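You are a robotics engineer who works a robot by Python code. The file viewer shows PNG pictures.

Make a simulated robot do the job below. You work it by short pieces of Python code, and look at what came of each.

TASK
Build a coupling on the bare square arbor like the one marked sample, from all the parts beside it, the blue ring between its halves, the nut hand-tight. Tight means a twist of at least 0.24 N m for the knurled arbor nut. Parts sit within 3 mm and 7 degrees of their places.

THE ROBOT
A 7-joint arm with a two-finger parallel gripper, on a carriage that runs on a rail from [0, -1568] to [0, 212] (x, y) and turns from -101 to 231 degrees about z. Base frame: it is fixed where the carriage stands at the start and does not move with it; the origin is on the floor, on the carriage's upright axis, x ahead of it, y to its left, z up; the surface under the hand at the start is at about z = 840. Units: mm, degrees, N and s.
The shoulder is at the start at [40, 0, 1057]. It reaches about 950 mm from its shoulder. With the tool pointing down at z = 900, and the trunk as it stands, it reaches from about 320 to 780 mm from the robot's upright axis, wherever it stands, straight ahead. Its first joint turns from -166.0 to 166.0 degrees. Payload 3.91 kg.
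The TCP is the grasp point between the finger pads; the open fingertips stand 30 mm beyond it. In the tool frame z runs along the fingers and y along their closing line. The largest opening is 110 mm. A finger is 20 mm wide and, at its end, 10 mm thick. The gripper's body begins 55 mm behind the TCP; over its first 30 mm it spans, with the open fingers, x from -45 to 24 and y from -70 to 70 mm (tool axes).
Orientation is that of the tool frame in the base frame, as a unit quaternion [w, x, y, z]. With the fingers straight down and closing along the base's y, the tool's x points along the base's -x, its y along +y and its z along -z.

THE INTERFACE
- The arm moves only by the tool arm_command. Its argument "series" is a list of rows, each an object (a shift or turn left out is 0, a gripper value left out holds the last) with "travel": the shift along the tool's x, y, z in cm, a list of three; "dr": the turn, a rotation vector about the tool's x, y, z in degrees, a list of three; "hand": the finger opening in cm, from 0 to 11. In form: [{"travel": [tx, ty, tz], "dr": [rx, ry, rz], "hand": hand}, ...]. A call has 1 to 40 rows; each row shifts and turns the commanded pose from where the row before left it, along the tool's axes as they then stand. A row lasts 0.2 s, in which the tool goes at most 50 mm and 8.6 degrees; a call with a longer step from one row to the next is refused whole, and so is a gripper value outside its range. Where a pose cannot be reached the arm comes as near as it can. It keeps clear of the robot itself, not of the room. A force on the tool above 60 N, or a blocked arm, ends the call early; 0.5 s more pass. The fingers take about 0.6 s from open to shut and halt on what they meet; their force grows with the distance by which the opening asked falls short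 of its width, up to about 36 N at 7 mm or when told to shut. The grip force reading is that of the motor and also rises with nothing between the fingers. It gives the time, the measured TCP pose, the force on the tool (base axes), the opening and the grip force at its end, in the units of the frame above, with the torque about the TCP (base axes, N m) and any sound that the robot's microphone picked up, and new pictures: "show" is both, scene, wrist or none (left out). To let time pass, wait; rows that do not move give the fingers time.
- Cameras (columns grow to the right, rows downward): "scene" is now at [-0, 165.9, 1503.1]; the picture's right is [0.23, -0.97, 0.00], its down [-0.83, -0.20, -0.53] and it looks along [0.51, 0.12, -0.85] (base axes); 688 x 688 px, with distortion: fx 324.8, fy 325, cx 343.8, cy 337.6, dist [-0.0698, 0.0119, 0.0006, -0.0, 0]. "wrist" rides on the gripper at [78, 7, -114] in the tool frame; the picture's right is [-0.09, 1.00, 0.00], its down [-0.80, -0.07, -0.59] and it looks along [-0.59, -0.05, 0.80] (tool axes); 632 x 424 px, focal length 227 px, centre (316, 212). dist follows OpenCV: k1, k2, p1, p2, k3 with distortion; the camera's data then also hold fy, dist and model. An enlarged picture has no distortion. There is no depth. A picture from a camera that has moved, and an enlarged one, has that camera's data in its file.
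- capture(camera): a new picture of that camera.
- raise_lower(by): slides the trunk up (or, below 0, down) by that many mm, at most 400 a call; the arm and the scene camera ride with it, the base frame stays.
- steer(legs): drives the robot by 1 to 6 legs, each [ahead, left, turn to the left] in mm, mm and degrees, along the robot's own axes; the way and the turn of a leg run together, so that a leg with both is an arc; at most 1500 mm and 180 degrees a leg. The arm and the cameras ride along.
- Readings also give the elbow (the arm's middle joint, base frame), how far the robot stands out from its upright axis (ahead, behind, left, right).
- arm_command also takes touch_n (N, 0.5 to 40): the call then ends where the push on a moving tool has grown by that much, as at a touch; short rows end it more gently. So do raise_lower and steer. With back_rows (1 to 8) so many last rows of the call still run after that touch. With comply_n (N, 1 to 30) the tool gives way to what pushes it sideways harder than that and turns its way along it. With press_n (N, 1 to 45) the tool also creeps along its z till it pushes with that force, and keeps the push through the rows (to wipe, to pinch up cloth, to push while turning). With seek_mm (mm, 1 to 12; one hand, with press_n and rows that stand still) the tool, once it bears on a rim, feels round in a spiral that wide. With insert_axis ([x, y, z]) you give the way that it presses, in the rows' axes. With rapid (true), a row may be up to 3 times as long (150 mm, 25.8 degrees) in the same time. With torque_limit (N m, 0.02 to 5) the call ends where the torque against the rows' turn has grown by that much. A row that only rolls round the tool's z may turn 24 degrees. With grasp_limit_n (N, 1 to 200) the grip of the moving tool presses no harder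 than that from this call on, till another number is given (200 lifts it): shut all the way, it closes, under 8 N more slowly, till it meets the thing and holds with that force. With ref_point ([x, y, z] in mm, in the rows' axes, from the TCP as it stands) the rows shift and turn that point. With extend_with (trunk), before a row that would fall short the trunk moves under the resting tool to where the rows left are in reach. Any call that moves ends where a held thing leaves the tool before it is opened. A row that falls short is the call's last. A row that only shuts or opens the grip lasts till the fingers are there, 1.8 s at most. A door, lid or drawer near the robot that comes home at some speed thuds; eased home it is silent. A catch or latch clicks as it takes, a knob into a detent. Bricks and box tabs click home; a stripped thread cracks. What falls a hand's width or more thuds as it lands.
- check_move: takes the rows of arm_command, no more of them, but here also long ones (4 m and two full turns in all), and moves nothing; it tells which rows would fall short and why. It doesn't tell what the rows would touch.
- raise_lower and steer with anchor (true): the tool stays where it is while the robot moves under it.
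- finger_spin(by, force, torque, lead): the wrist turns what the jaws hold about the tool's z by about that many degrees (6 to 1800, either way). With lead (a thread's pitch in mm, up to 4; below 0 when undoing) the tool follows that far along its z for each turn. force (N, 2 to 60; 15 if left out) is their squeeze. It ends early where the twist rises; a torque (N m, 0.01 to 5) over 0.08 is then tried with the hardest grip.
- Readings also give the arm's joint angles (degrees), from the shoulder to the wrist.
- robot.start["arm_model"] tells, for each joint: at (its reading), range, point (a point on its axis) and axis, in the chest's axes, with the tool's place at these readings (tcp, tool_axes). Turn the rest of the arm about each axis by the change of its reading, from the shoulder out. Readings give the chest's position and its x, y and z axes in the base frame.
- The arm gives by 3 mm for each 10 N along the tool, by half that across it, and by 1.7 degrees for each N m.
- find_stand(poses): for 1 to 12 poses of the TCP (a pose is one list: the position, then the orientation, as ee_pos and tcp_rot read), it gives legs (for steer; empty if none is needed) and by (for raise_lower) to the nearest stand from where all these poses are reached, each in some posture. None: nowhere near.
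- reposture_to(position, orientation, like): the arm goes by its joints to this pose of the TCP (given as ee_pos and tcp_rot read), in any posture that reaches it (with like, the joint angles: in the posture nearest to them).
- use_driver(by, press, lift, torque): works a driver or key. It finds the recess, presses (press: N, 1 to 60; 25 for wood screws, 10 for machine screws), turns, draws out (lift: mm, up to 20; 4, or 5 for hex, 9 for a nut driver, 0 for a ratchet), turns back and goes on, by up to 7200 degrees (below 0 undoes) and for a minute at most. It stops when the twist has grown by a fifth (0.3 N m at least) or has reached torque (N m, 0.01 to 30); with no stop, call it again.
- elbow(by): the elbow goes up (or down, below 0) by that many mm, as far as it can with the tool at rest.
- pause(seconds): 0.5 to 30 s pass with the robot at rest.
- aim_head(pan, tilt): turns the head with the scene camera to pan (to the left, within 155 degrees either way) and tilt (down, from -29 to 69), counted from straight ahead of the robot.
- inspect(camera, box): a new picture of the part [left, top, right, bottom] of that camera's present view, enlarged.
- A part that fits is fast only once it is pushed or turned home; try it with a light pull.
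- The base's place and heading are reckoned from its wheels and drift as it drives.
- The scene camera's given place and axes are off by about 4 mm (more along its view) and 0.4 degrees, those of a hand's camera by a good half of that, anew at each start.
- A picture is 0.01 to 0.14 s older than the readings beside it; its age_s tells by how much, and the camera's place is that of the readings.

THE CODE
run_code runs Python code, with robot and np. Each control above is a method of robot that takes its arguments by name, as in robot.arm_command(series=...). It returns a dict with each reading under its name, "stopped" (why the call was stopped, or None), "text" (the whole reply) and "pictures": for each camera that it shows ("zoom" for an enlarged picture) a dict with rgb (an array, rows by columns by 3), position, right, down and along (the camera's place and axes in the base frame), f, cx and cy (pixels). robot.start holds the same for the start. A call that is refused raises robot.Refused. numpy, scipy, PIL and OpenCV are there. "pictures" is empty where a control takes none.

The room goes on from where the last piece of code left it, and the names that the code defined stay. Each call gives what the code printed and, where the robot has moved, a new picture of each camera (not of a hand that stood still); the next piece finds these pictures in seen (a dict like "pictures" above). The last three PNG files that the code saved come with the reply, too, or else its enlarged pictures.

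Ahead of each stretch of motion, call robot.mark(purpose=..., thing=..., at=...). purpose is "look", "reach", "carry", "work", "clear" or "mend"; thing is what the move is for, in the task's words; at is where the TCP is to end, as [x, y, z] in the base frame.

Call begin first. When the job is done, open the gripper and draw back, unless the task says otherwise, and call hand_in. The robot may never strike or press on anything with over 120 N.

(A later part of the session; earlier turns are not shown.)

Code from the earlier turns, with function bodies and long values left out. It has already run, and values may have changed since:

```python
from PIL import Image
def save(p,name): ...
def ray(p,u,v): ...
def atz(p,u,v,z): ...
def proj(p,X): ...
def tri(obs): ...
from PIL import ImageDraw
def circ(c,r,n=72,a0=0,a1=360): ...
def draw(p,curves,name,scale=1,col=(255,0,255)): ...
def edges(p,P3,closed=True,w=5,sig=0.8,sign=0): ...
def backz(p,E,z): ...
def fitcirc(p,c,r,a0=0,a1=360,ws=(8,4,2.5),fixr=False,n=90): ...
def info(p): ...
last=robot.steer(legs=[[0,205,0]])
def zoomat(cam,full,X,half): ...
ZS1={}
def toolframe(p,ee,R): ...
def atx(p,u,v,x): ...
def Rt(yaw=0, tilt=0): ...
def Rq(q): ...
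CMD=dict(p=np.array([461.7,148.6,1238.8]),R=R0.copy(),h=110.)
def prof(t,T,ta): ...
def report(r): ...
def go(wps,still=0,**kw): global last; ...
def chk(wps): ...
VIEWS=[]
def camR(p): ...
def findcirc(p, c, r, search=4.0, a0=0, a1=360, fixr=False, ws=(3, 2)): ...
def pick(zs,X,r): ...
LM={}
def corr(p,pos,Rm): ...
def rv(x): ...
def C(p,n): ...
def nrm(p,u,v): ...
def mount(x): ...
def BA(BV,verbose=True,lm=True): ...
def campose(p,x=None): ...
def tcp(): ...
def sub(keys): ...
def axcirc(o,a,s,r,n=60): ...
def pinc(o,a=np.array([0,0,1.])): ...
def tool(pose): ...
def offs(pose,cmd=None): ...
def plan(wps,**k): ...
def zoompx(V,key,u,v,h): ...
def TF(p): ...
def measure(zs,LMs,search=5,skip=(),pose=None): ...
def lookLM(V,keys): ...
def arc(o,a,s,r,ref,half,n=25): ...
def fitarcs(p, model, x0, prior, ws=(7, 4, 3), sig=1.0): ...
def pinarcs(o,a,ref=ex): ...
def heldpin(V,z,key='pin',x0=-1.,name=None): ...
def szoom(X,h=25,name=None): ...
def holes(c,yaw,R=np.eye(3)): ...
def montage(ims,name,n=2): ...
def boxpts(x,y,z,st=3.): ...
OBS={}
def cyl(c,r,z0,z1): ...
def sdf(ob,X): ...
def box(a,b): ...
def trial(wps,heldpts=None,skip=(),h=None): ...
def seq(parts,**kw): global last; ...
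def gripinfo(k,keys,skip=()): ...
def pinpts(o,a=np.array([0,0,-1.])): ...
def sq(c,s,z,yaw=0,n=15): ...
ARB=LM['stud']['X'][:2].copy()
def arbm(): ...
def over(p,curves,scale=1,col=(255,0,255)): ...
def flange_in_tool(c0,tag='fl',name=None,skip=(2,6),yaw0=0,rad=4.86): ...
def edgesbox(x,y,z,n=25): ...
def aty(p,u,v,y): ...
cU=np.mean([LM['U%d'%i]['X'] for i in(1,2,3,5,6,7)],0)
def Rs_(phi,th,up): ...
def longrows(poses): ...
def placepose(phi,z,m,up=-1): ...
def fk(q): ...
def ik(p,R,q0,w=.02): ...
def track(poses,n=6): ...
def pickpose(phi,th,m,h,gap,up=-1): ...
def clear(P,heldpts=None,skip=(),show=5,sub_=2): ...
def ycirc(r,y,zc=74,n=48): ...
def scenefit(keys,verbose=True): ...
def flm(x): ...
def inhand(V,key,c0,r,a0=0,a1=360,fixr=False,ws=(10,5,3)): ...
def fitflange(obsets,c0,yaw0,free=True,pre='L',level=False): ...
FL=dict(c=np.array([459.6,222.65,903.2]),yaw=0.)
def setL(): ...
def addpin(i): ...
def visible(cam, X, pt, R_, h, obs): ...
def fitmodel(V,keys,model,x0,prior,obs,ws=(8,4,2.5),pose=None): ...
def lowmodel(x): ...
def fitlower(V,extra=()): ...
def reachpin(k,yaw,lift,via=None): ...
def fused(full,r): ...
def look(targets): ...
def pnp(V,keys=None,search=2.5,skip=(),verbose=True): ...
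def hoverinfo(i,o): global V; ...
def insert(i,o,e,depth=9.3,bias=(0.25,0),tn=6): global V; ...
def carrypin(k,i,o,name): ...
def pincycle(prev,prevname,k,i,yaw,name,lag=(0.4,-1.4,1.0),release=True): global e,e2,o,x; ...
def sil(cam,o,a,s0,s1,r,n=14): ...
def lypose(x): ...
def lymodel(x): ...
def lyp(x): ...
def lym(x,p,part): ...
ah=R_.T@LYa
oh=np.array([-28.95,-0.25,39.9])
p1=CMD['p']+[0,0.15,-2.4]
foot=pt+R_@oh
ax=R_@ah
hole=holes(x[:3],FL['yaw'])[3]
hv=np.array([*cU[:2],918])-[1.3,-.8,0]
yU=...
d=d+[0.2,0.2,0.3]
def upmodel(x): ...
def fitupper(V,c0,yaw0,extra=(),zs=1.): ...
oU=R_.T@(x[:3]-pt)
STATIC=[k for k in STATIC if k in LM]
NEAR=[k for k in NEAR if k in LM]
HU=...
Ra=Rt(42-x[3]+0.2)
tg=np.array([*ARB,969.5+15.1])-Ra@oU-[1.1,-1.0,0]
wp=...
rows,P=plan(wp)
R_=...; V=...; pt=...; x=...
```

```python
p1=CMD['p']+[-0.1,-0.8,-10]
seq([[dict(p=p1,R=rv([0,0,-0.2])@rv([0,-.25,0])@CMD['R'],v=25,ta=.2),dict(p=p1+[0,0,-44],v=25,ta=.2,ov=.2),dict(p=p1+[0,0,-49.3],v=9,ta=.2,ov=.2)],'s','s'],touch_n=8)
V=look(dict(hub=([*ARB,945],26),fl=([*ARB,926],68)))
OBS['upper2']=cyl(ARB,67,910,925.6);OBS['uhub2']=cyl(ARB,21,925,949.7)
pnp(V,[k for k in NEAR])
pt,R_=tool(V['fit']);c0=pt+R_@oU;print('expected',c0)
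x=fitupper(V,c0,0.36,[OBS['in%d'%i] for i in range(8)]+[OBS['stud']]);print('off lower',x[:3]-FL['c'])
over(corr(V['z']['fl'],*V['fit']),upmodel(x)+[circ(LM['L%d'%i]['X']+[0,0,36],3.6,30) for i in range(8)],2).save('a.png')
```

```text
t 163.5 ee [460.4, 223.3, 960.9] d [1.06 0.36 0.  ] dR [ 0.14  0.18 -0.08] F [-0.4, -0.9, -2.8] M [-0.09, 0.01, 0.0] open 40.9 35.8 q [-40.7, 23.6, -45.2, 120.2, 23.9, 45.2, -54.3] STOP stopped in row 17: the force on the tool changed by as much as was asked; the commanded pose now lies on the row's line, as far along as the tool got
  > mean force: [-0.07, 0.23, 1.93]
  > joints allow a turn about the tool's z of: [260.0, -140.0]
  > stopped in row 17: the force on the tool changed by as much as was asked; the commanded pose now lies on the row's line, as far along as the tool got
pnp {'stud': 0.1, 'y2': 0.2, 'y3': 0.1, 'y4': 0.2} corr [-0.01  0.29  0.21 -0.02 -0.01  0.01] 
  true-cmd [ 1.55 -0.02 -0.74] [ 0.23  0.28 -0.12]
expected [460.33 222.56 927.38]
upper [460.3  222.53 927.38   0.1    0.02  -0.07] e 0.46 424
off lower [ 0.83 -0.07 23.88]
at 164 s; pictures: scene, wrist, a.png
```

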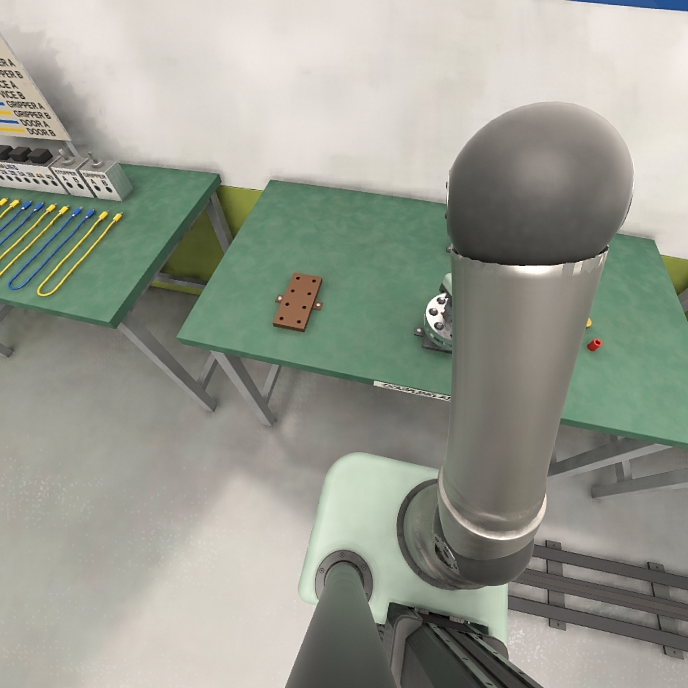

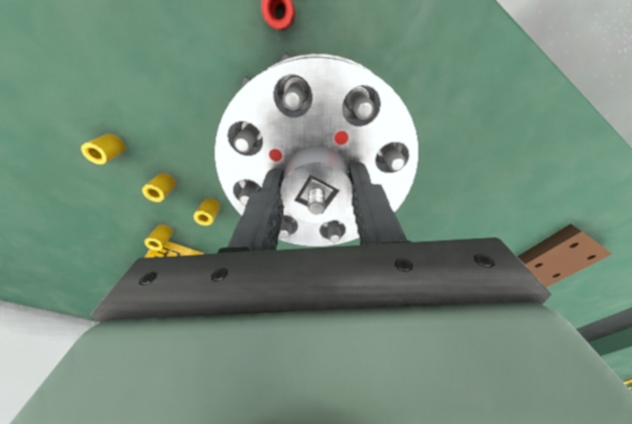

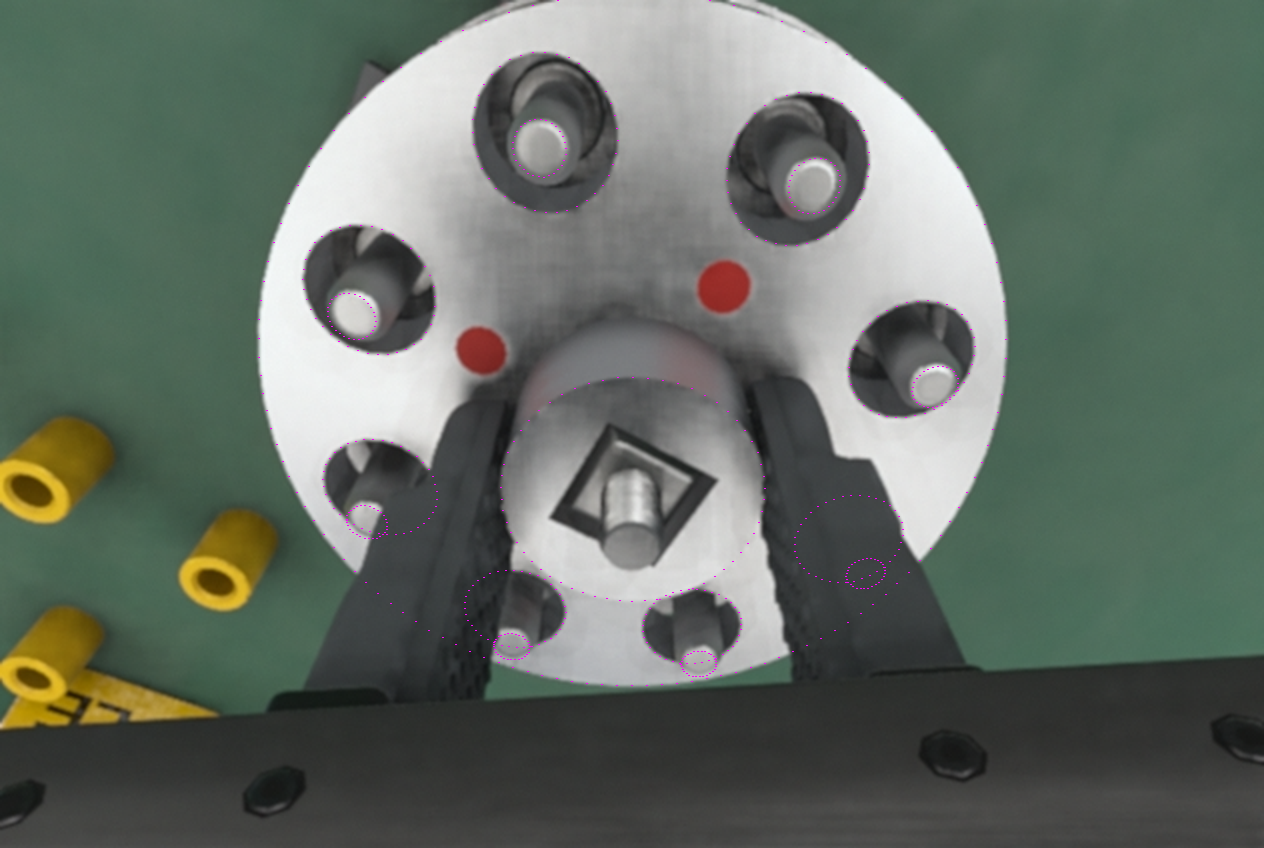

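```python
seq([[dict(p=CMD['p']+[-1.1,0.05,0],R=rv([0,0,0.25])@CMD['R'],v=5,ta=.15)],'s'])
robot.mark(purpose='clear',thing='upper half',at=CMD['p'].tolist())
seq([50])
V=look(dict(hub=([*ARB,945],26),fl=([*ARB,926],68)))
pnp(V,[k for k in NEAR])
x=fitupper(V,x[:3],0.36,[OBS['in%d'%i] for i in range(8)]+[OBS['stud']]);print('off lower',x[:3]-FL['c'])
UP=dict(c=x[:3].copy(),yaw=x[3])
pf=corr(V['z']['fl'],*V['fit'])
H=holes(UP['c'],UP['yaw'])
for i in(3,4,5,6,0,1):
    p=corr(zoomat('wrist',corr(V['full'],*V['fit']),H[i]+[0,0,12],35),*V['fit'])
    c,rr,e,n=findcirc(p,[*H[i][:2],939.4],3.5,1.5);print(i,c-H[i],rr,e)
over(pf,upmodel(x)+[circ([*H[i][:2],939.4],3.6,30) for i in range(8)],2).save('a.png')
```

```text
t 164.4 ee [460.0, 222.4, 959.5] d [ 1.76 -0.59 -1.4 ] dR [ 0.11  0.28 -0.44] F [0.2, -1.1, -3.6] M [-0.07, 0.02, 0.0] open 40.9 36.2 q [-40.9, 23.4, -45.2, 120.4, 23.7, 45.0, -54.1]  
  > joints allow a turn about the tool's z of: [260.0, -140.0]
t 164.9 ee [460.1, 222.5, 959.5] d [ 1.86 -0.49 -1.4 ] dR [-0.    0.25  0.28] F [-1.0, 0.0, -0.1] M [0.02, 0.02, -0.01] open 50.0 0.2 q [-40.8, 23.5, -45.1, 120.4, 23.6, 45.0, -54.5]  
  > mean force: [0.02, -0.73, -0.91]
  > joints allow a turn about the tool's z of: [260.0, -140.0]
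pnp {'stud': 0.3, 'y2': 0.2, 'y3': 0.1, 'y4': 0.2} corr [ 0.08  0.36  0.85  0.02  0.01 -0.1 ] 
  true-cmd [ 1.76  0.11 -0.51] [0.14 0.25 0.15]
upper [459.41 222.52 927.52   0.28  -0.09   0.03] e 0.47 433
off lower [-0.06 -0.08 24.02]
3 [-0.17 -0.55 11.88] 3.443261067091677 0.7169741805720472
4 [ 0.13 -0.48 11.88] 3.40456968019838 0.7315254802489269
5 [-0.07  0.37 11.88] 3.5876241653232452 0.4000797273266529
6 [-0.94  0.55 11.88] 3.4365648101750765 0.6226496616862948
0 [-1.06 -0.19 11.88] 3.479640024121416 0.5376660385660142
1 [-0.77  0.12 11.88] 3.5431449937491406 0.232553406555099
at 165 s; pictures: scene, wrist, a.png
```

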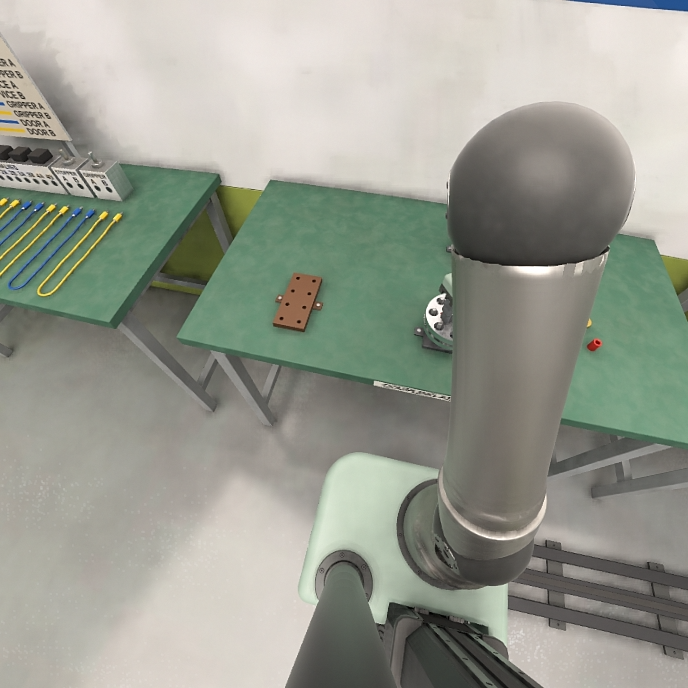

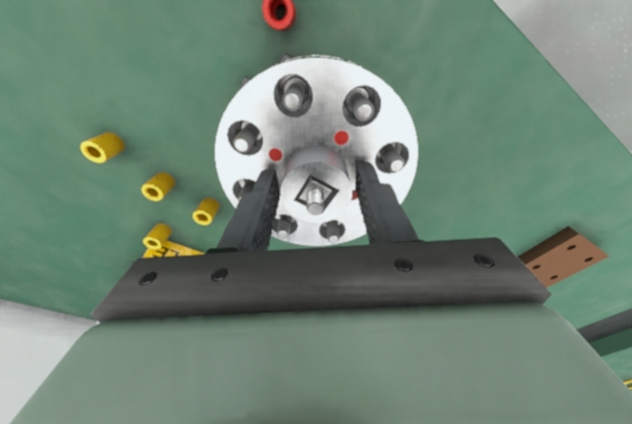

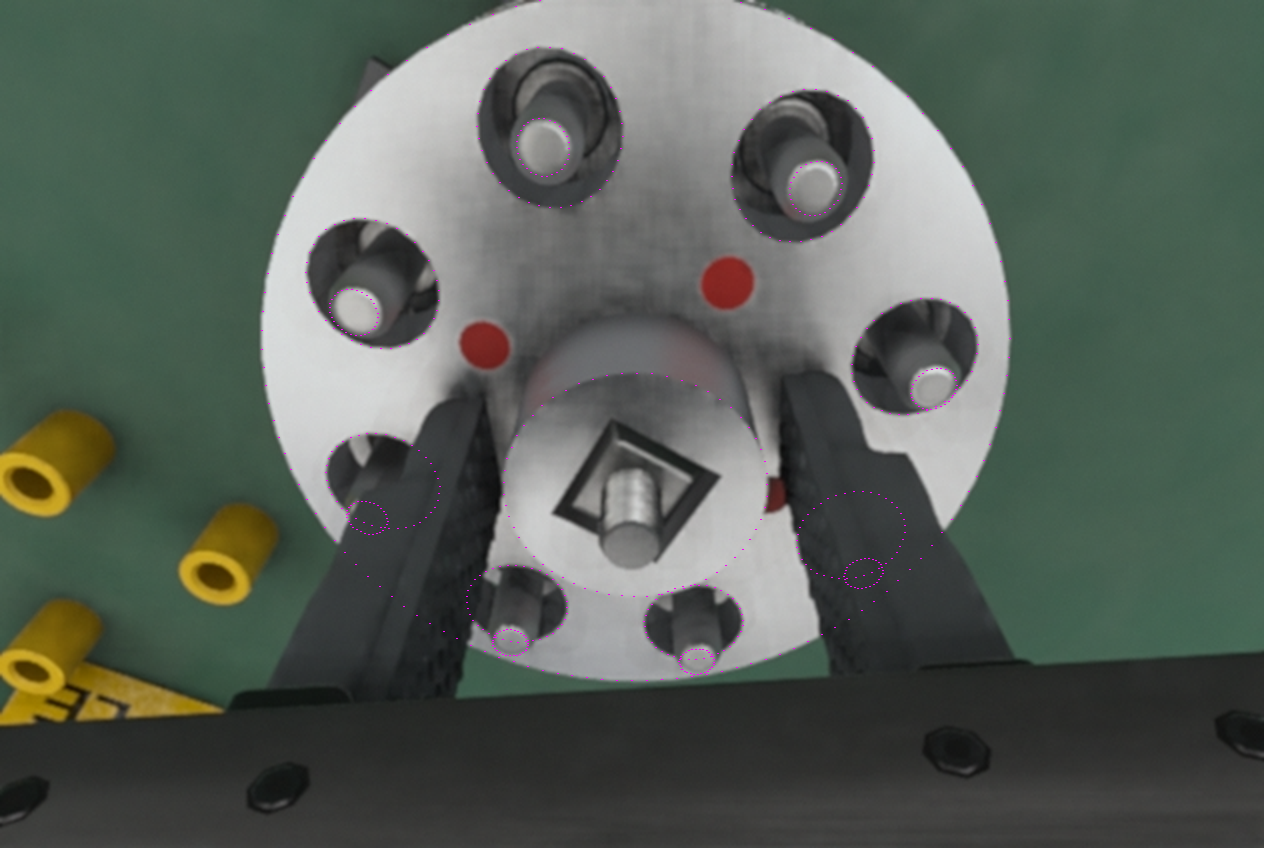

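```python
for i in range(8): OBS.pop('ic%d'%i)
OBS.pop('ring');OBS.pop('arbor')
OBS['upper2']=cyl(UP['c'],66.2,912,927.5);OBS['uhub2']=cyl(UP['c'],21,927,951.6)
for i,h in enumerate(holes(UP['c'],UP['yaw'])): OBS['in%d'%i]=cyl(h,5.2,912,939.5)
for k in list(LM):
    if k[0]=='L': LM.pop(k)
for k in('r1','r2','r3','r4','y1','y2','y3','y4'): OBS[k]=cyl(LM[k]['X'],10.2,840,865.7)
OBS['washer']=cyl(LM['washer']['X'],20,840,845.2);OBS['nut']=cyl([582,-120],19,840,858)
OBS['sample']=cyl([769.5,162],67,840,940);OBS['sample2']=cyl([769.5,162],22,840,980)
print('sign',[atz(C(ZS1['sample'],'S1'),*uv,840.1) for uv in((121,605),(430,648))])
OBS['sign']=box([688,108,840],[730,214,875])
BUSHED=set()
def bushmodel(b,ax,cam):
    v=cam-b
    return [axcirc(b,ax,25.55,10.15,60),axcirc(b,ax,25.0,5.5,30)[:0+30],arc(b,ax,0,10.15,v,55,16)]
def fitbush(V,b0,ax0,key='pin',obs=(),tiltp=.7):
    pose=V['fit'];pt,R_=tool(pose);cam=pose[0]
    def axf(x): a=ax0+np.array([np.tan(np.radians(x[2])),np.tan(np.radians(x[3])),0]);return a/np.linalg.norm(a)
    def model(x):
        b=np.array([x[0],x[1],b0[2]]);a=axf(x);v=cam-b
        return [arc(b,a,25.55,10.15,v,50,16),arc(b,a,25.55,10.15,-v,50,16),arc(b,a,0,10.15,v,45,16),arc(b,a,24.7,5.5,v,70,14)]
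    p=corr(V['z'][key],*pose)
    x,e,Es=fitarcs(p,model,[b0[0],b0[1],0,0],lambda x:x[2:]/tiltp*3,ws=(12,6,3))
    b=np.array([x[0],x[1],b0[2]]);print('bush',b,'lean',x[2:],'e',round(e,2),'shift',b-b0)
    return b,axf(x),over(p,model(x),2)
def bushpts(o,a): return np.vstack([axcirc(o,a,s,10.15,16) for s in(0,8,16,25.5)])
def pickbush(k,yaw,tilt,name,lag,prev=None,lift=1003,out=0):
    R=Rt(yaw,tilt);X=LM[k]['X'];depth=9. if tilt==0 else 8.2
    g=np.array([X[0],X[1],865.65-depth])-30*R[:,2]-np.array(lag)
    u=np.r_[X[:2]-ARB,0];u/=np.linalg.norm(u)
    for zc in(lift,lift+15):
        top=g+[0,0,0];top[2]=zc-5 if np.linalg.norm(X[:2]-ARB)<150 else 955
        wp=[dict(p=[*CMD['p'][:2],zc],v=150)]
        if out: wp+=[dict(p=top+u*out,R=R,h=33,ov=.3),dict(p=g+u*out*.25+[0,0,20],v=130,ov=.4),dict(p=g,v=60,ov=.4)]
        else: wp+=[dict(p=top,R=R,h=33,ov=.3),dict(p=g,v=120,ov=.4)]
        rows,P=plan(wp);sk=[k]+(['in%d'%prev] if prev is not None else [])
        c1=clear(P[5:],skip=sk,show=3);c0=clear(P[:1],show=1);c2=clear(P[:6],show=1);c3=clear(P[5:],skip=[q for q in OBS if q!=k],show=1)
        if c1>5 and c2>min(c0-.4,5) and c3>3.5: break
    else: raise RuntimeError('no clear path')
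    robot.mark(purpose='reach',thing=name,at=g.tolist())
    seq([wp,'s',14])
    assert 17.5<last['opening']<21.5 and not last['stopped']
    b0=np.array([X[0],X[1],840.1]);LM.pop(k);OBS.pop(k)
    V=look(dict(pin=(b0+[0,0,14],22)));pnp(V,[q for q in NEAR if q!='stud'])
    pt,R_=tool(V['fit']);hb=R_.T@(b0-pt);hb[1]=0;ha=R_.T@np.array([0,0,1.])
    print('bush foot in tool (expected)',R_.T@(b0-pt))
    return V,hb,ha
def carrybush(i,hb,ha,yaw,tilt,name,lag,out=None):
    R=Rt(yaw,tilt);H=holes(UP['c'],UP['yaw'])[i];tgt=np.array([H[0],H[1],943.5])-R@hb-np.array(lag)
    for zc in(950,962,974):
        top=zc-(R@hb)[2];p0=CMD['p']
        wp=([dict(p=p0+out+[0,0,16],v=70)] if out is not None else [])+[dict(p=[*(p0 if out is None else p0+out)[:2],top],v=170,ov=.4),dict(p=[tgt[0],tgt[1],top],R=R,ov=.45 if np.linalg.norm(p0[:2]-ARB)<150 else .8),dict(p=tgt,v=70,ov=.3)]
        rows,P=plan(wp);P=[(a_,b_,20.3) for a_,b_,c_ in P]
        if clear(P[2:],bushpts(hb,ha),skip=[('held','table'),('held','in%d'%i)],show=3)>5: break
    else: raise RuntimeError('no clear path')
    robot.mark(purpose='carry',thing=name,at=(tgt-[0,0,30]).tolist())
    seq([wp]);return bushinfo(i,hb,ha)
def bushinfo(i,hb,ha):
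    global V
    V=look(dict(pin=(CMD['p']+CMD['R']@(hb+8*ha),24),hub=([*ARB,945],26),fl=(UP['c'],68)));pnp(V,NEAR,verbose=False)
    pt,R_=tool(V['fit']);b0=pt+R_@hb;print('true-cmd',offs(V['fit'])[0])
    b,a,im=fitbush(V,b0,R_@ha)
    x=fitupper(V,UP['c'],UP['yaw'],[OBS['in%d'%j] for j in range(8)]+[OBS['stud'],cyl(b,10.6,b[2],b[2]+26)],zs=.3)
    H=holes(x[:3],x[3])[i];e=b-H;print('bush - hole',e)
    d=ImageDraw.Draw(im)
    for u,v in proj(corr(V['z']['pin'],*V['fit']),circ(H,10.72)): d.ellipse((2*u,2*v,2*u+1,2*v+1),fill=(0,255,255))
    im.save('b.png');return e,x,b
OBS['in4']
Vb,hb,ha=pickbush('r2',46,-12,'first red bush',lag=(1.4,-0.3,-0.2))
pt,R_=tool(Vb['fit']);b,a,im=fitbush(Vb,pt+R_@hb,R_@ha);im.save('a.png')
```

```text
sign [array([687.79, 216.34, 840.1 ]), array([691.88,  99.9 , 840.1 ])]
clearance [(('finger', 'table'), 15.5), (('body', 'in5'), 15.8), (('finger', 'upper2'), 18.7)]
clearance [(('finger', 'uhub2'), 3.0)]
clearance [(('finger', 'uhub2'), 3.0)]
clearance [(('finger', 'r2'), 5.1)]
t 168.9 ee [390.4, 152.6, 886.5] d [ 0.37  1.28 -0.49] dR [-0.25  0.29  0.17] F [1.0, 0.0, 0.5] M [-0.02, 0.02, 0.0] open 18.9 22.0 q [-16.9, 22.4, -34.6, 138.5, 55.7, 28.1, -112.1]  
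  > mean force: [-0.06, 0.1, 0.3]
  > joints allow a turn about the tool's z of: [300.0, -180.0]
pnp {'r3': 0.0} corr [ 0.15  0.08  0.09  0.   -0.01  0.01] 
  true-cmd [ 0.63  0.76 -1.3 ] [-0.05  0.25  0.05]
bush foot in tool (expected) [ 3.43 -1.41 45.86]
bush [394.63 156.68 840.1 ] lean [ 0.8  -0.26] e 0.52 shift [-0.12  0.19  0.  ]
at 169 s; pictures: scene, wrist, a.png
```

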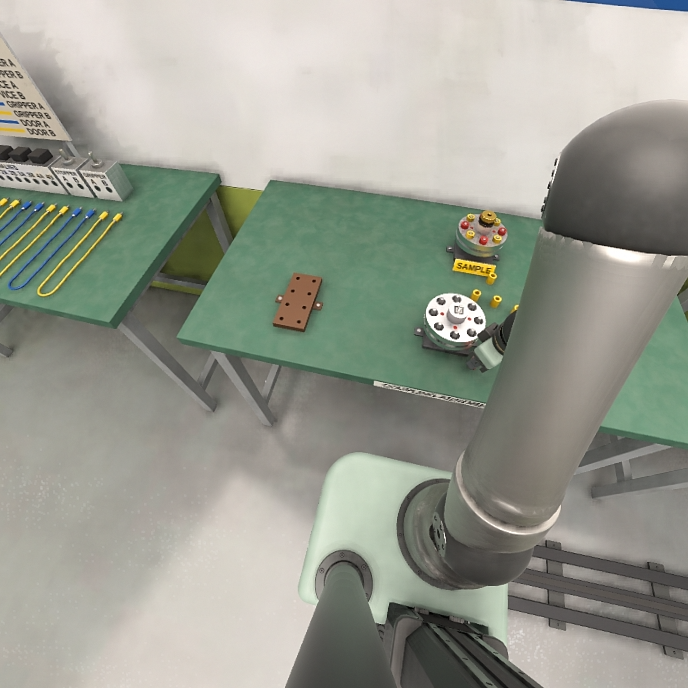

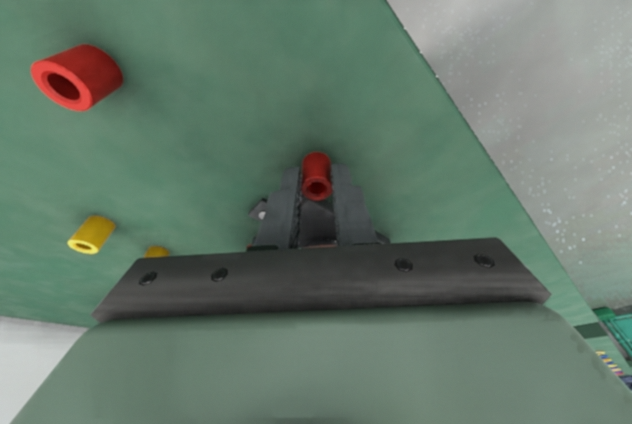

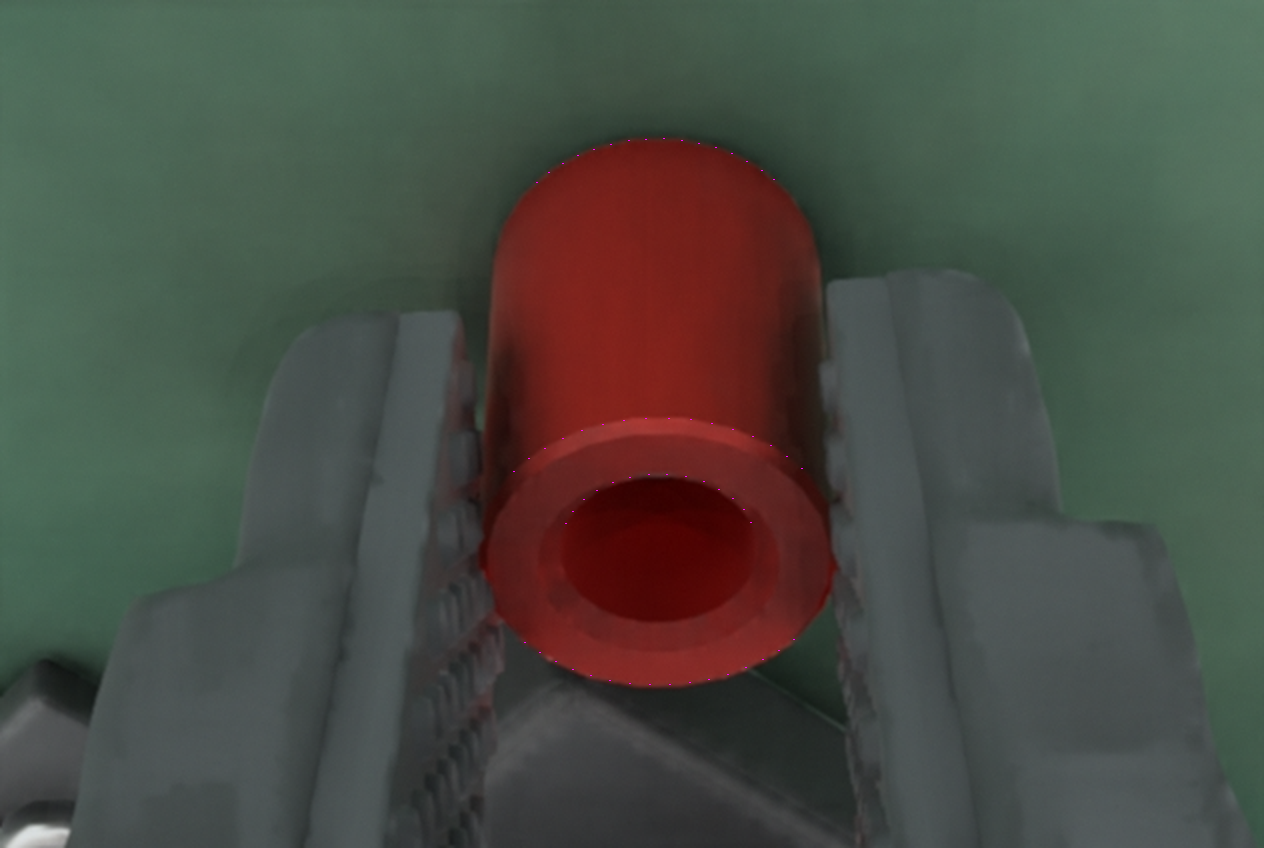

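```python
hb=R_.T@(b-pt)
e,x,b=carrybush(4,hb,ha,46,-12,'first red bush',lag=(1.2,0,-0.4))
```

```text
clearance [(('held', 'in5'), 13.5), (('finger', 'uhub2'), 14.2), (('held', 'upper2'), 16.2)]
t 171.1 ee [405.4, 217.9, 989.3] d [ 1.36  0.26 -0.17] dR [ 0.13  0.34 -0.05] F [-0.5, 0.0, 0.6] M [-0.01, 0.01, -0.03] open 18.9 22.1 q [-37.9, 6.3, -42.8, 133.4, 23.3, 36.8, -68.5]  
  > joints allow a turn about the tool's z of: [280.0, -100.0]
true-cmd [1.39 0.68 0.08]
bush [409.32 223.21 943.97] lean [ 0.69 -0.29] e 0.3 shift [0.07 0.02 0.  ]
upper [459.51 222.42 927.57   0.28   0.08   0.06] e 0.45 347
bush - hole [-0.19  1.04 16.4 ]
at 171 s; pictures: scene, wrist, b.png
```

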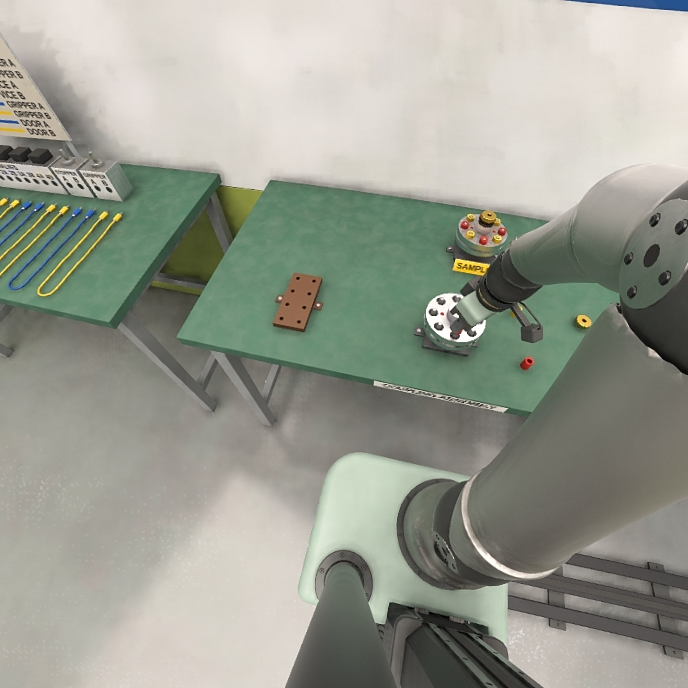

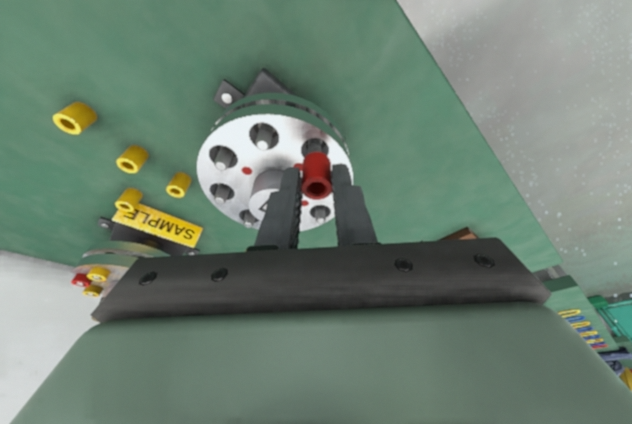

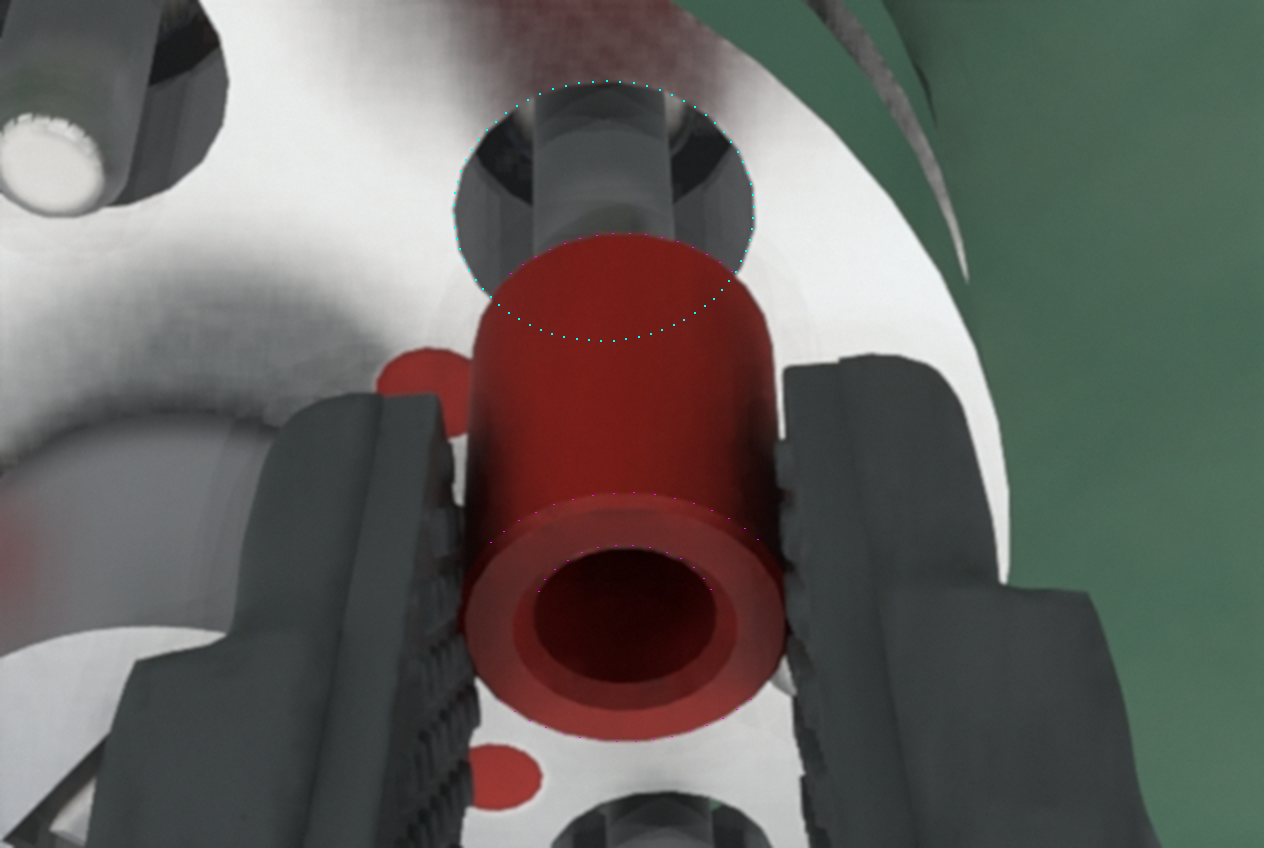

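```python
def insertbush(i,hb,ha,e,gain=.85):
    R=CMD['R'];low=min((R@(np.array([sx*10,0,30])-hb))[2] for sx in(-1,1))
    zend=max(912.6,927.55+1.6-low)-927.55   # foot relative to the face
    p1=CMD['p']+[-e[0]*gain,-e[1]*gain,-3];tot=e[2]-zend
    wp=[dict(p=p1,v=24,ta=.15),dict(p=p1+[0,0,-(tot-3)],v=22,ta=.2,ov=.1)]
    rows,P=plan(wp);P=[(a_+offs(V['fit'])[0],b_,25) for a_,b_,c_ in P]
    assert clear(P,skip=['in%d'%i,'upper2'],show=2)>2
    seq([wp],touch_n=6)
    return bushinfo(i,hb,ha)
e2,x,b=insertbush(4,hb,ha,e)
```

```text
clearance [(('finger', 'in5'), 6.8), (('finger', 'uhub2'), 6.8)]
t 173.2 ee [405.6, 216.0, 960.3] d [ 1.4  -0.76 -0.23] dR [0.21 0.11 0.09] F [1.1, -0.2, 0.1] M [0.0, 0.04, -0.01] open 18.9 21.6 q [-37.5, 11.3, -43.9, 135.1, 32.6, 33.6, -78.2]  
  > joints allow a turn about the tool's z of: [280.0, -100.0]
true-cmd [ 1.26 -0.54 -0.7 ]
bush [409.5  220.97 914.25] lean [ 0.44 -0.08] e 0.36 shift [ 0.18 -0.08  0.  ]
upper [459.46 222.27 927.29   0.74   0.07  -0.01] e 0.4 271
bush - hole [  0.03  -0.65 -13.04]
at 173 s; pictures: scene, wrist, b.png
```

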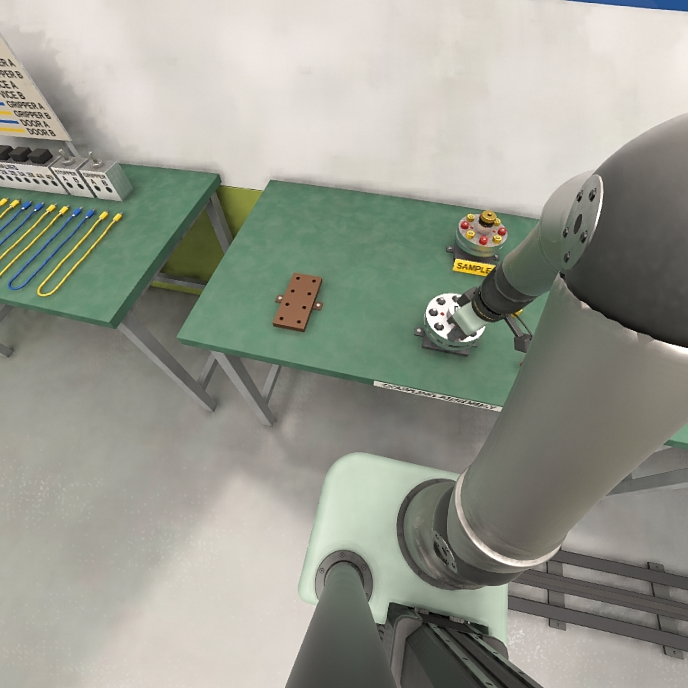

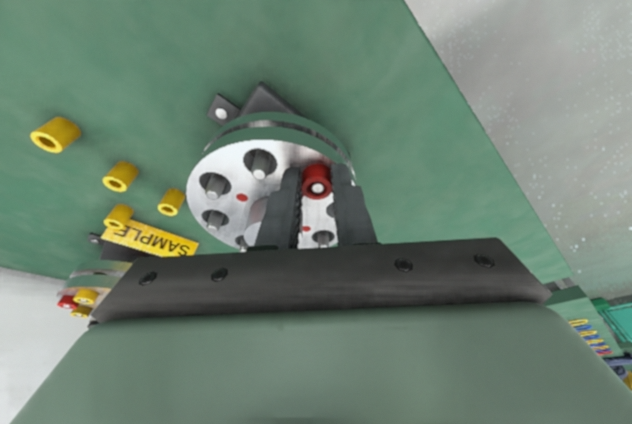

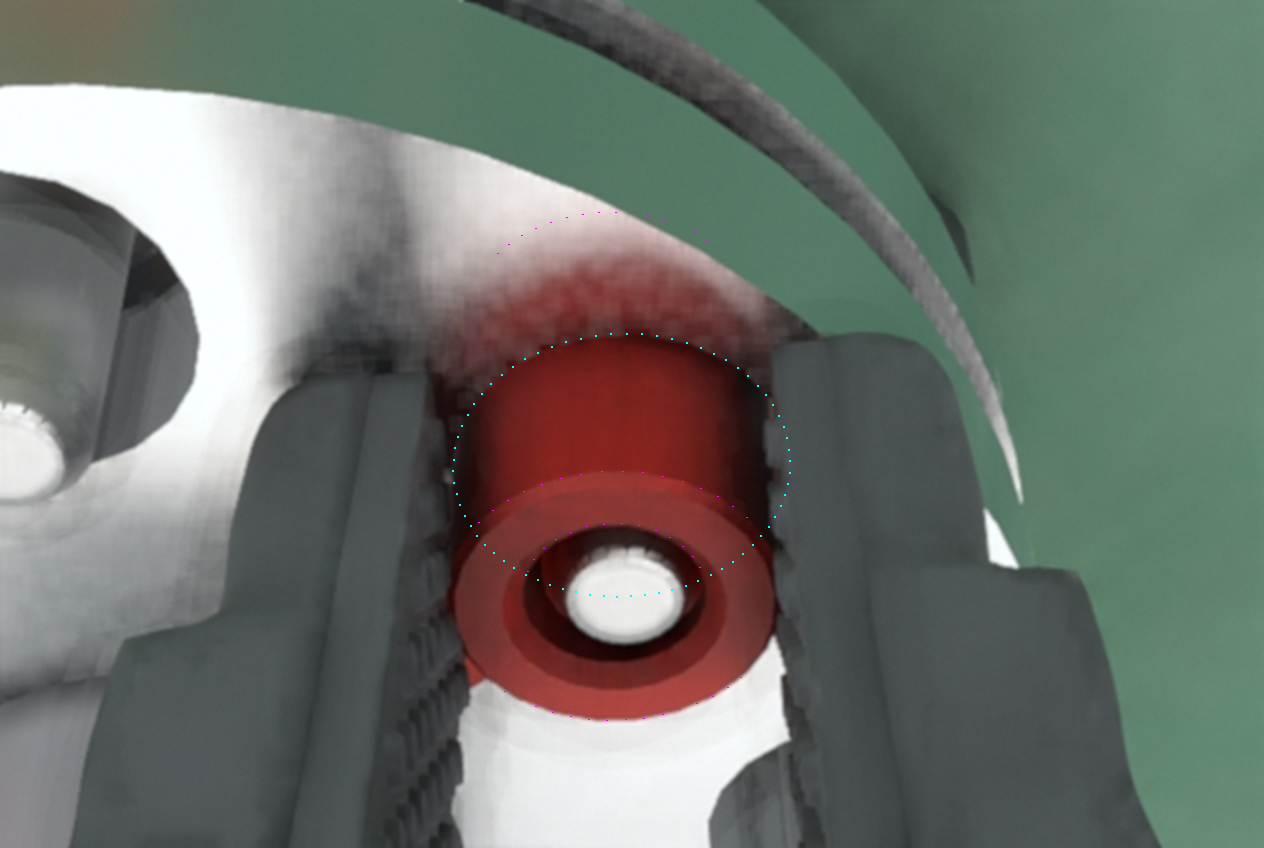

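```python
def insertbush(i,hb,ha,e):
    R=CMD['R'];low=min((R@(np.array([sx*10,0,30])-hb))[2] for sx in(-1,1))
    zend=max(912.6,927.55+1.7-low)-927.55
    d=offs(V['fit'])[0];lat=-e[:2]-((.5*d[:2]+[.6,-.45])-d[:2])
    p1=CMD['p']+[lat[0],lat[1],-3];tot=e[2]-zend
    wp=[dict(p=p1,v=24,ta=.15),dict(p=p1+[0,0,-(tot-3)],v=22,ta=.2,ov=.1)]
    rows,P=plan(wp);P=[(a_+d,b_,25) for a_,b_,c_ in P]
    assert clear(P,skip=['in%d'%i,'upper2'],show=2)>2
    seq([wp],touch_n=6)
    return bushinfo(i,hb,ha)
def releasebush(i,name,x):
    global V
    robot.mark(purpose='clear',thing=name,at=CMD['p'].tolist())
    seq([25,'s'])
    UP['c'][:2]=x[:2];UP['yaw']=x[3];H=holes(UP['c'],UP['yaw'])[i]
    fit=V['fit'];V=look(dict(pin=(H+[0,0,6],22)));V['fit']=fit
    p=corr(V['z']['pin'],*fit);over(p,[circ([*H[:2],937.1],10.15),circ([*H[:2],939.5],3.6)],1).save('c.png')
    OBS['in%d'%i]=cyl(H,10.3,912,937.2);OBS['top%d'%i]=cyl(H,5.2,912,939.5);BUSHED.add(i)
def bushcycle(k,i,yaw,tilt,name,prev,lag,yaw2=None,out=0,outv=None,lag2=(1.3,-0.3,-0.2)):
    global hb,ha,e,e2,x,b
    Vb,hb,ha=pickbush(k,yaw,tilt,name,lag=lag,prev=prev,out=out)
    pt,R_=tool(Vb['fit']);b0=pt+R_@hb;b,a,im=fitbush(Vb,b0,R_@ha)
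    assert np.linalg.norm(b-b0)<1.5
    hb=R_.T@(b-pt)
    e,x,b=carrybush(i,hb,ha,yaw if yaw2 is None else yaw2,tilt,name,lag=lag2,out=outv)
    assert np.linalg.norm(e[:2])<3.5 and e[2]>13
    Image.open('b.png').resize((632,424)).save('a.png')
    e2,x,b=insertbush(i,hb,ha,e)
    Image.open('b.png').resize((632,424)).save('b.png')
releasebush(4,'first red bush',x)
bushcycle('r3',2,20,0,'second red bush',4,lag=(0.8,0.3,-0.3))
```

```text
t 174.1 ee [405.8, 215.9, 960.4] d [ 1.6  -0.86 -0.13] dR [0.17 0.22 0.09] F [0.2, 0.9, 0.6] M [-0.02, -0.01, -0.02] open 25.1 0.0 q [-37.5, 11.4, -43.9, 135.1, 32.6, 33.6, -78.2]  
  > mean force: [-0.32, -0.46, -0.05]
  > joints allow a turn about the tool's z of: [280.0, -100.0]
clearance [(('finger', 'table'), 16.8), (('finger', 'upper2'), 29.4), (('finger', 'in5'), 32.2)]
clearance [(('finger', 'in4'), 1.8)]
clearance [(('finger', 'in4'), 1.8)]
clearance [(('finger', 'r3'), 6.3)]
t 177.6 ee [421.0, 34.7, 886.7] d [ 0.02  1.18 -0.25] dR [ 0.19  0.27 -0.42] F [0.5, 1.5, -0.5] M [-0.01, -0.02, -0.04] open 19.2 25.3 q [-13.0, 34.2, -44.5, 122.9, 39.3, 38.4, -78.6]  
  > mean force: [0.01, -0.13, 0.18]
  > joints allow a turn about the tool's z of: [280.0, -180.0]
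pnp {} corr [0. 0. 0. 0. 0. 0.] 
  true-cmd [ 0.37  0.48 -1.02] [ 0.17  0.38 -0.21]
bush foot in tool (expected) [-0.58 -0.55 45.83]
bush [421.12  34.08 840.1 ] lean [0.3  0.03] e 0.26 shift [-0.48 -0.25  0.  ]
clearance [(('held', 'stud'), -4.5), (('held', 'uhub2'), -1.7), (('finger', 'stud'), 0.2)]
clearance [(('held', 'stud'), -2.8), (('finger', 'uhub2'), 10.3), (('held', 'uhub2'), 10.3)]
clearance [(('held', 'stud'), 8.4), (('finger', 'uhub2'), 10.3), (('held', 'upper2'), 16.1)]
t 181.1 ee [459.0, 271.9, 988.6] d [ 1.55 -0.71 -0.93] dR [ 0.19  0.27 -0.42] F [0.0, -0.3, 0.7] M [-0.01, -0.02, 0.0] open 19.3 22.2 q [-54.3, 23.6, -54.1, 117.8, 24.9, 50.8, -33.5]  
  > joints allow a turn about the tool's z of: [240.0, -160.0]
true-cmd [ 1.91 -1.12 -0.95]
bush [459.16 271.55 942.75] lean [0.25 0.01] e 0.3 shift [ 0.03 -0.    0.  ]
upper [459.59 222.46 927.15   0.69  -0.12  -0.  ] e 0.46 488
bush - hole [ 0.17 -0.9  15.61]
clearance [(('finger', 'uhub2'), 3.8), (('finger', 'in1'), 13.0)]
t 182.8 ee [460.6, 274.1, 974.3] d [2.97 0.7  0.  ] dR [ 0.19  0.27 -0.19] F [0.2, 0.1, 0.9] M [-0.01, -0.04, 0.0] open 19.3 21.4 q [-52.8, 25.1, -52.3, 118.5, 26.6, 49.0, -34.7] STOP stopped in row 6: the force on the tool changed by as much as was asked; the commanded pose now lies on the row's line, as far along as the tool got
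  > joints allow a turn about the tool's z of: [240.0, -160.0]
  > stopped in row 6: the force on the tool changed by as much as was asked; the commanded pose now lies on the row's line, as far along as the tool got
true-cmd [ 2.49  0.08 -0.5 ]
bush [459.97 273.61 927.97] lean [ 0.19 -0.1 ] e 0.3 shift [0.06 0.06 0.  ]
upper [459.58 222.31 927.12   0.52  -0.15   0.  ] e 0.46 474
bush - hole [0.84 1.3  0.85]
at 183 s; pictures: scene, wrist, c.png, a.png, b.png
```

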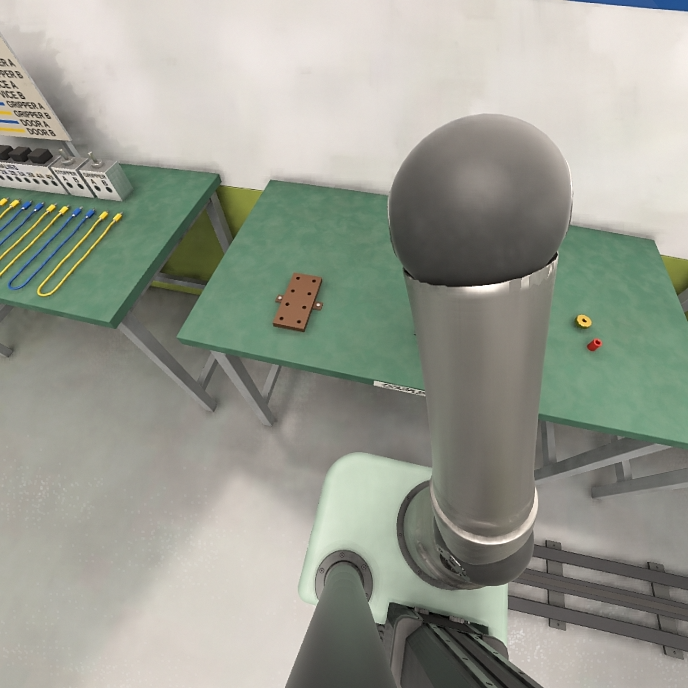

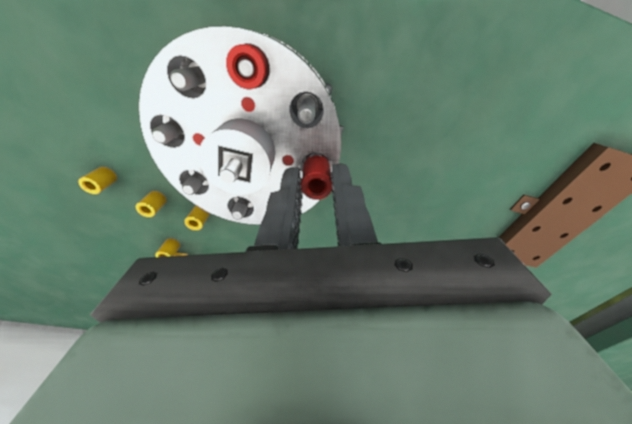

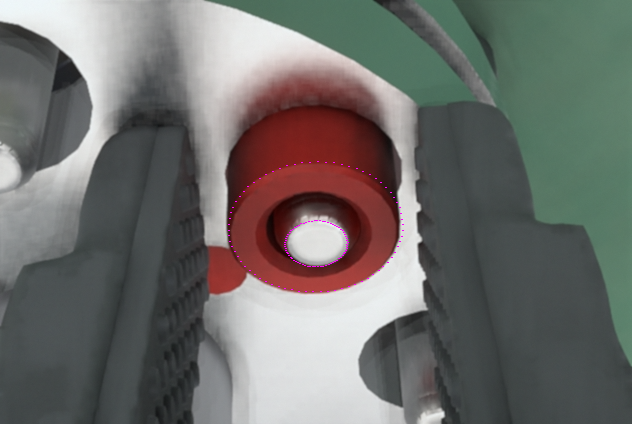

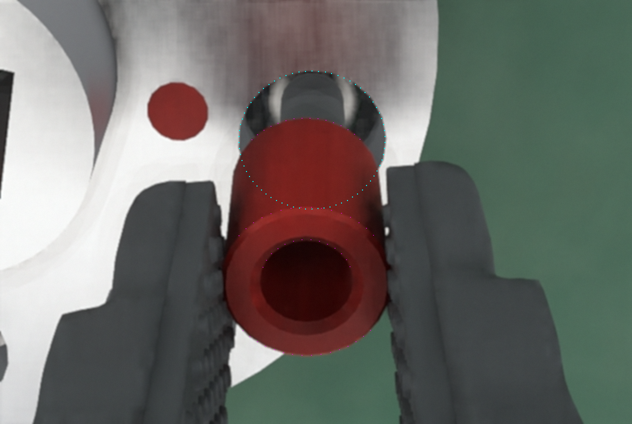

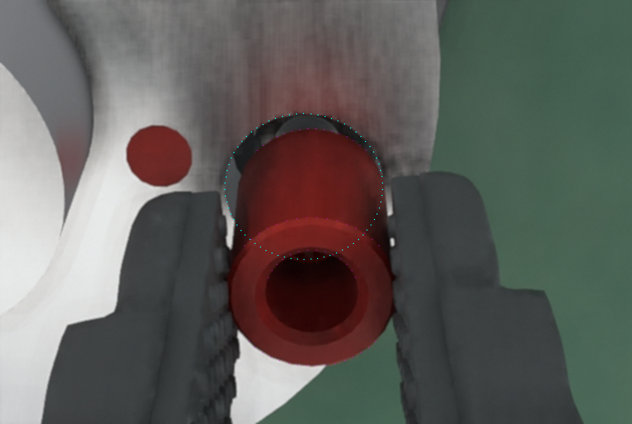

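```python
import inspect as _i
e2,x,b=bushinfo(2,hb,ha)
print(last['text'])
```

```text
true-cmd [ 2.49  0.08 -0.5 ]
bush [459.97 273.6  927.97] lean [ 0.18 -0.09] e 0.31 shift [0.06 0.05 0.  ]
upper [459.58 222.31 927.12   0.53  -0.14   0.01] e 0.47 474
bush - hole [0.84 1.3  0.85]
clock: 182.8
ee_pos: [460.6, 274.1, 974.3]
tcp_rot: [-0.002, -0.172, 0.985, 0.002]
contact_force: [0.2, 0.1, 0.9]
moment: [-0.01, -0.04, 0.0]
opening: 19.3
gripper_force: 21.4
joint angles: [-52.8, 25.1, -52.3, 118.5, 26.6, 49.0, -34.7]
elbow: [175.2, 332.0, 1392.5]
joints allow a turn about the tool's z of: [240.0, -160.0]
trunk travel left (down, up): [-502.0, 88.0]
robot x, y, heading: [3.1, 204.6, 0.2]
stands out: [515.0, 209.0, 259.0, 1983.0]
chest position: [-0.4, 205.3, 1056.7]
chest axes: [[1.0, 0.0, 0.0], [0.0, 1.0, 0.0], [0.0, 0.0, 1.0]]
head pan, tilt: [13.3, 58.2]
stopped in row 6: the force on the tool changed by as much as was asked; the commanded pose now lies on the row's line, as far along as the tool got
at 183 s; pictures: b.png
```

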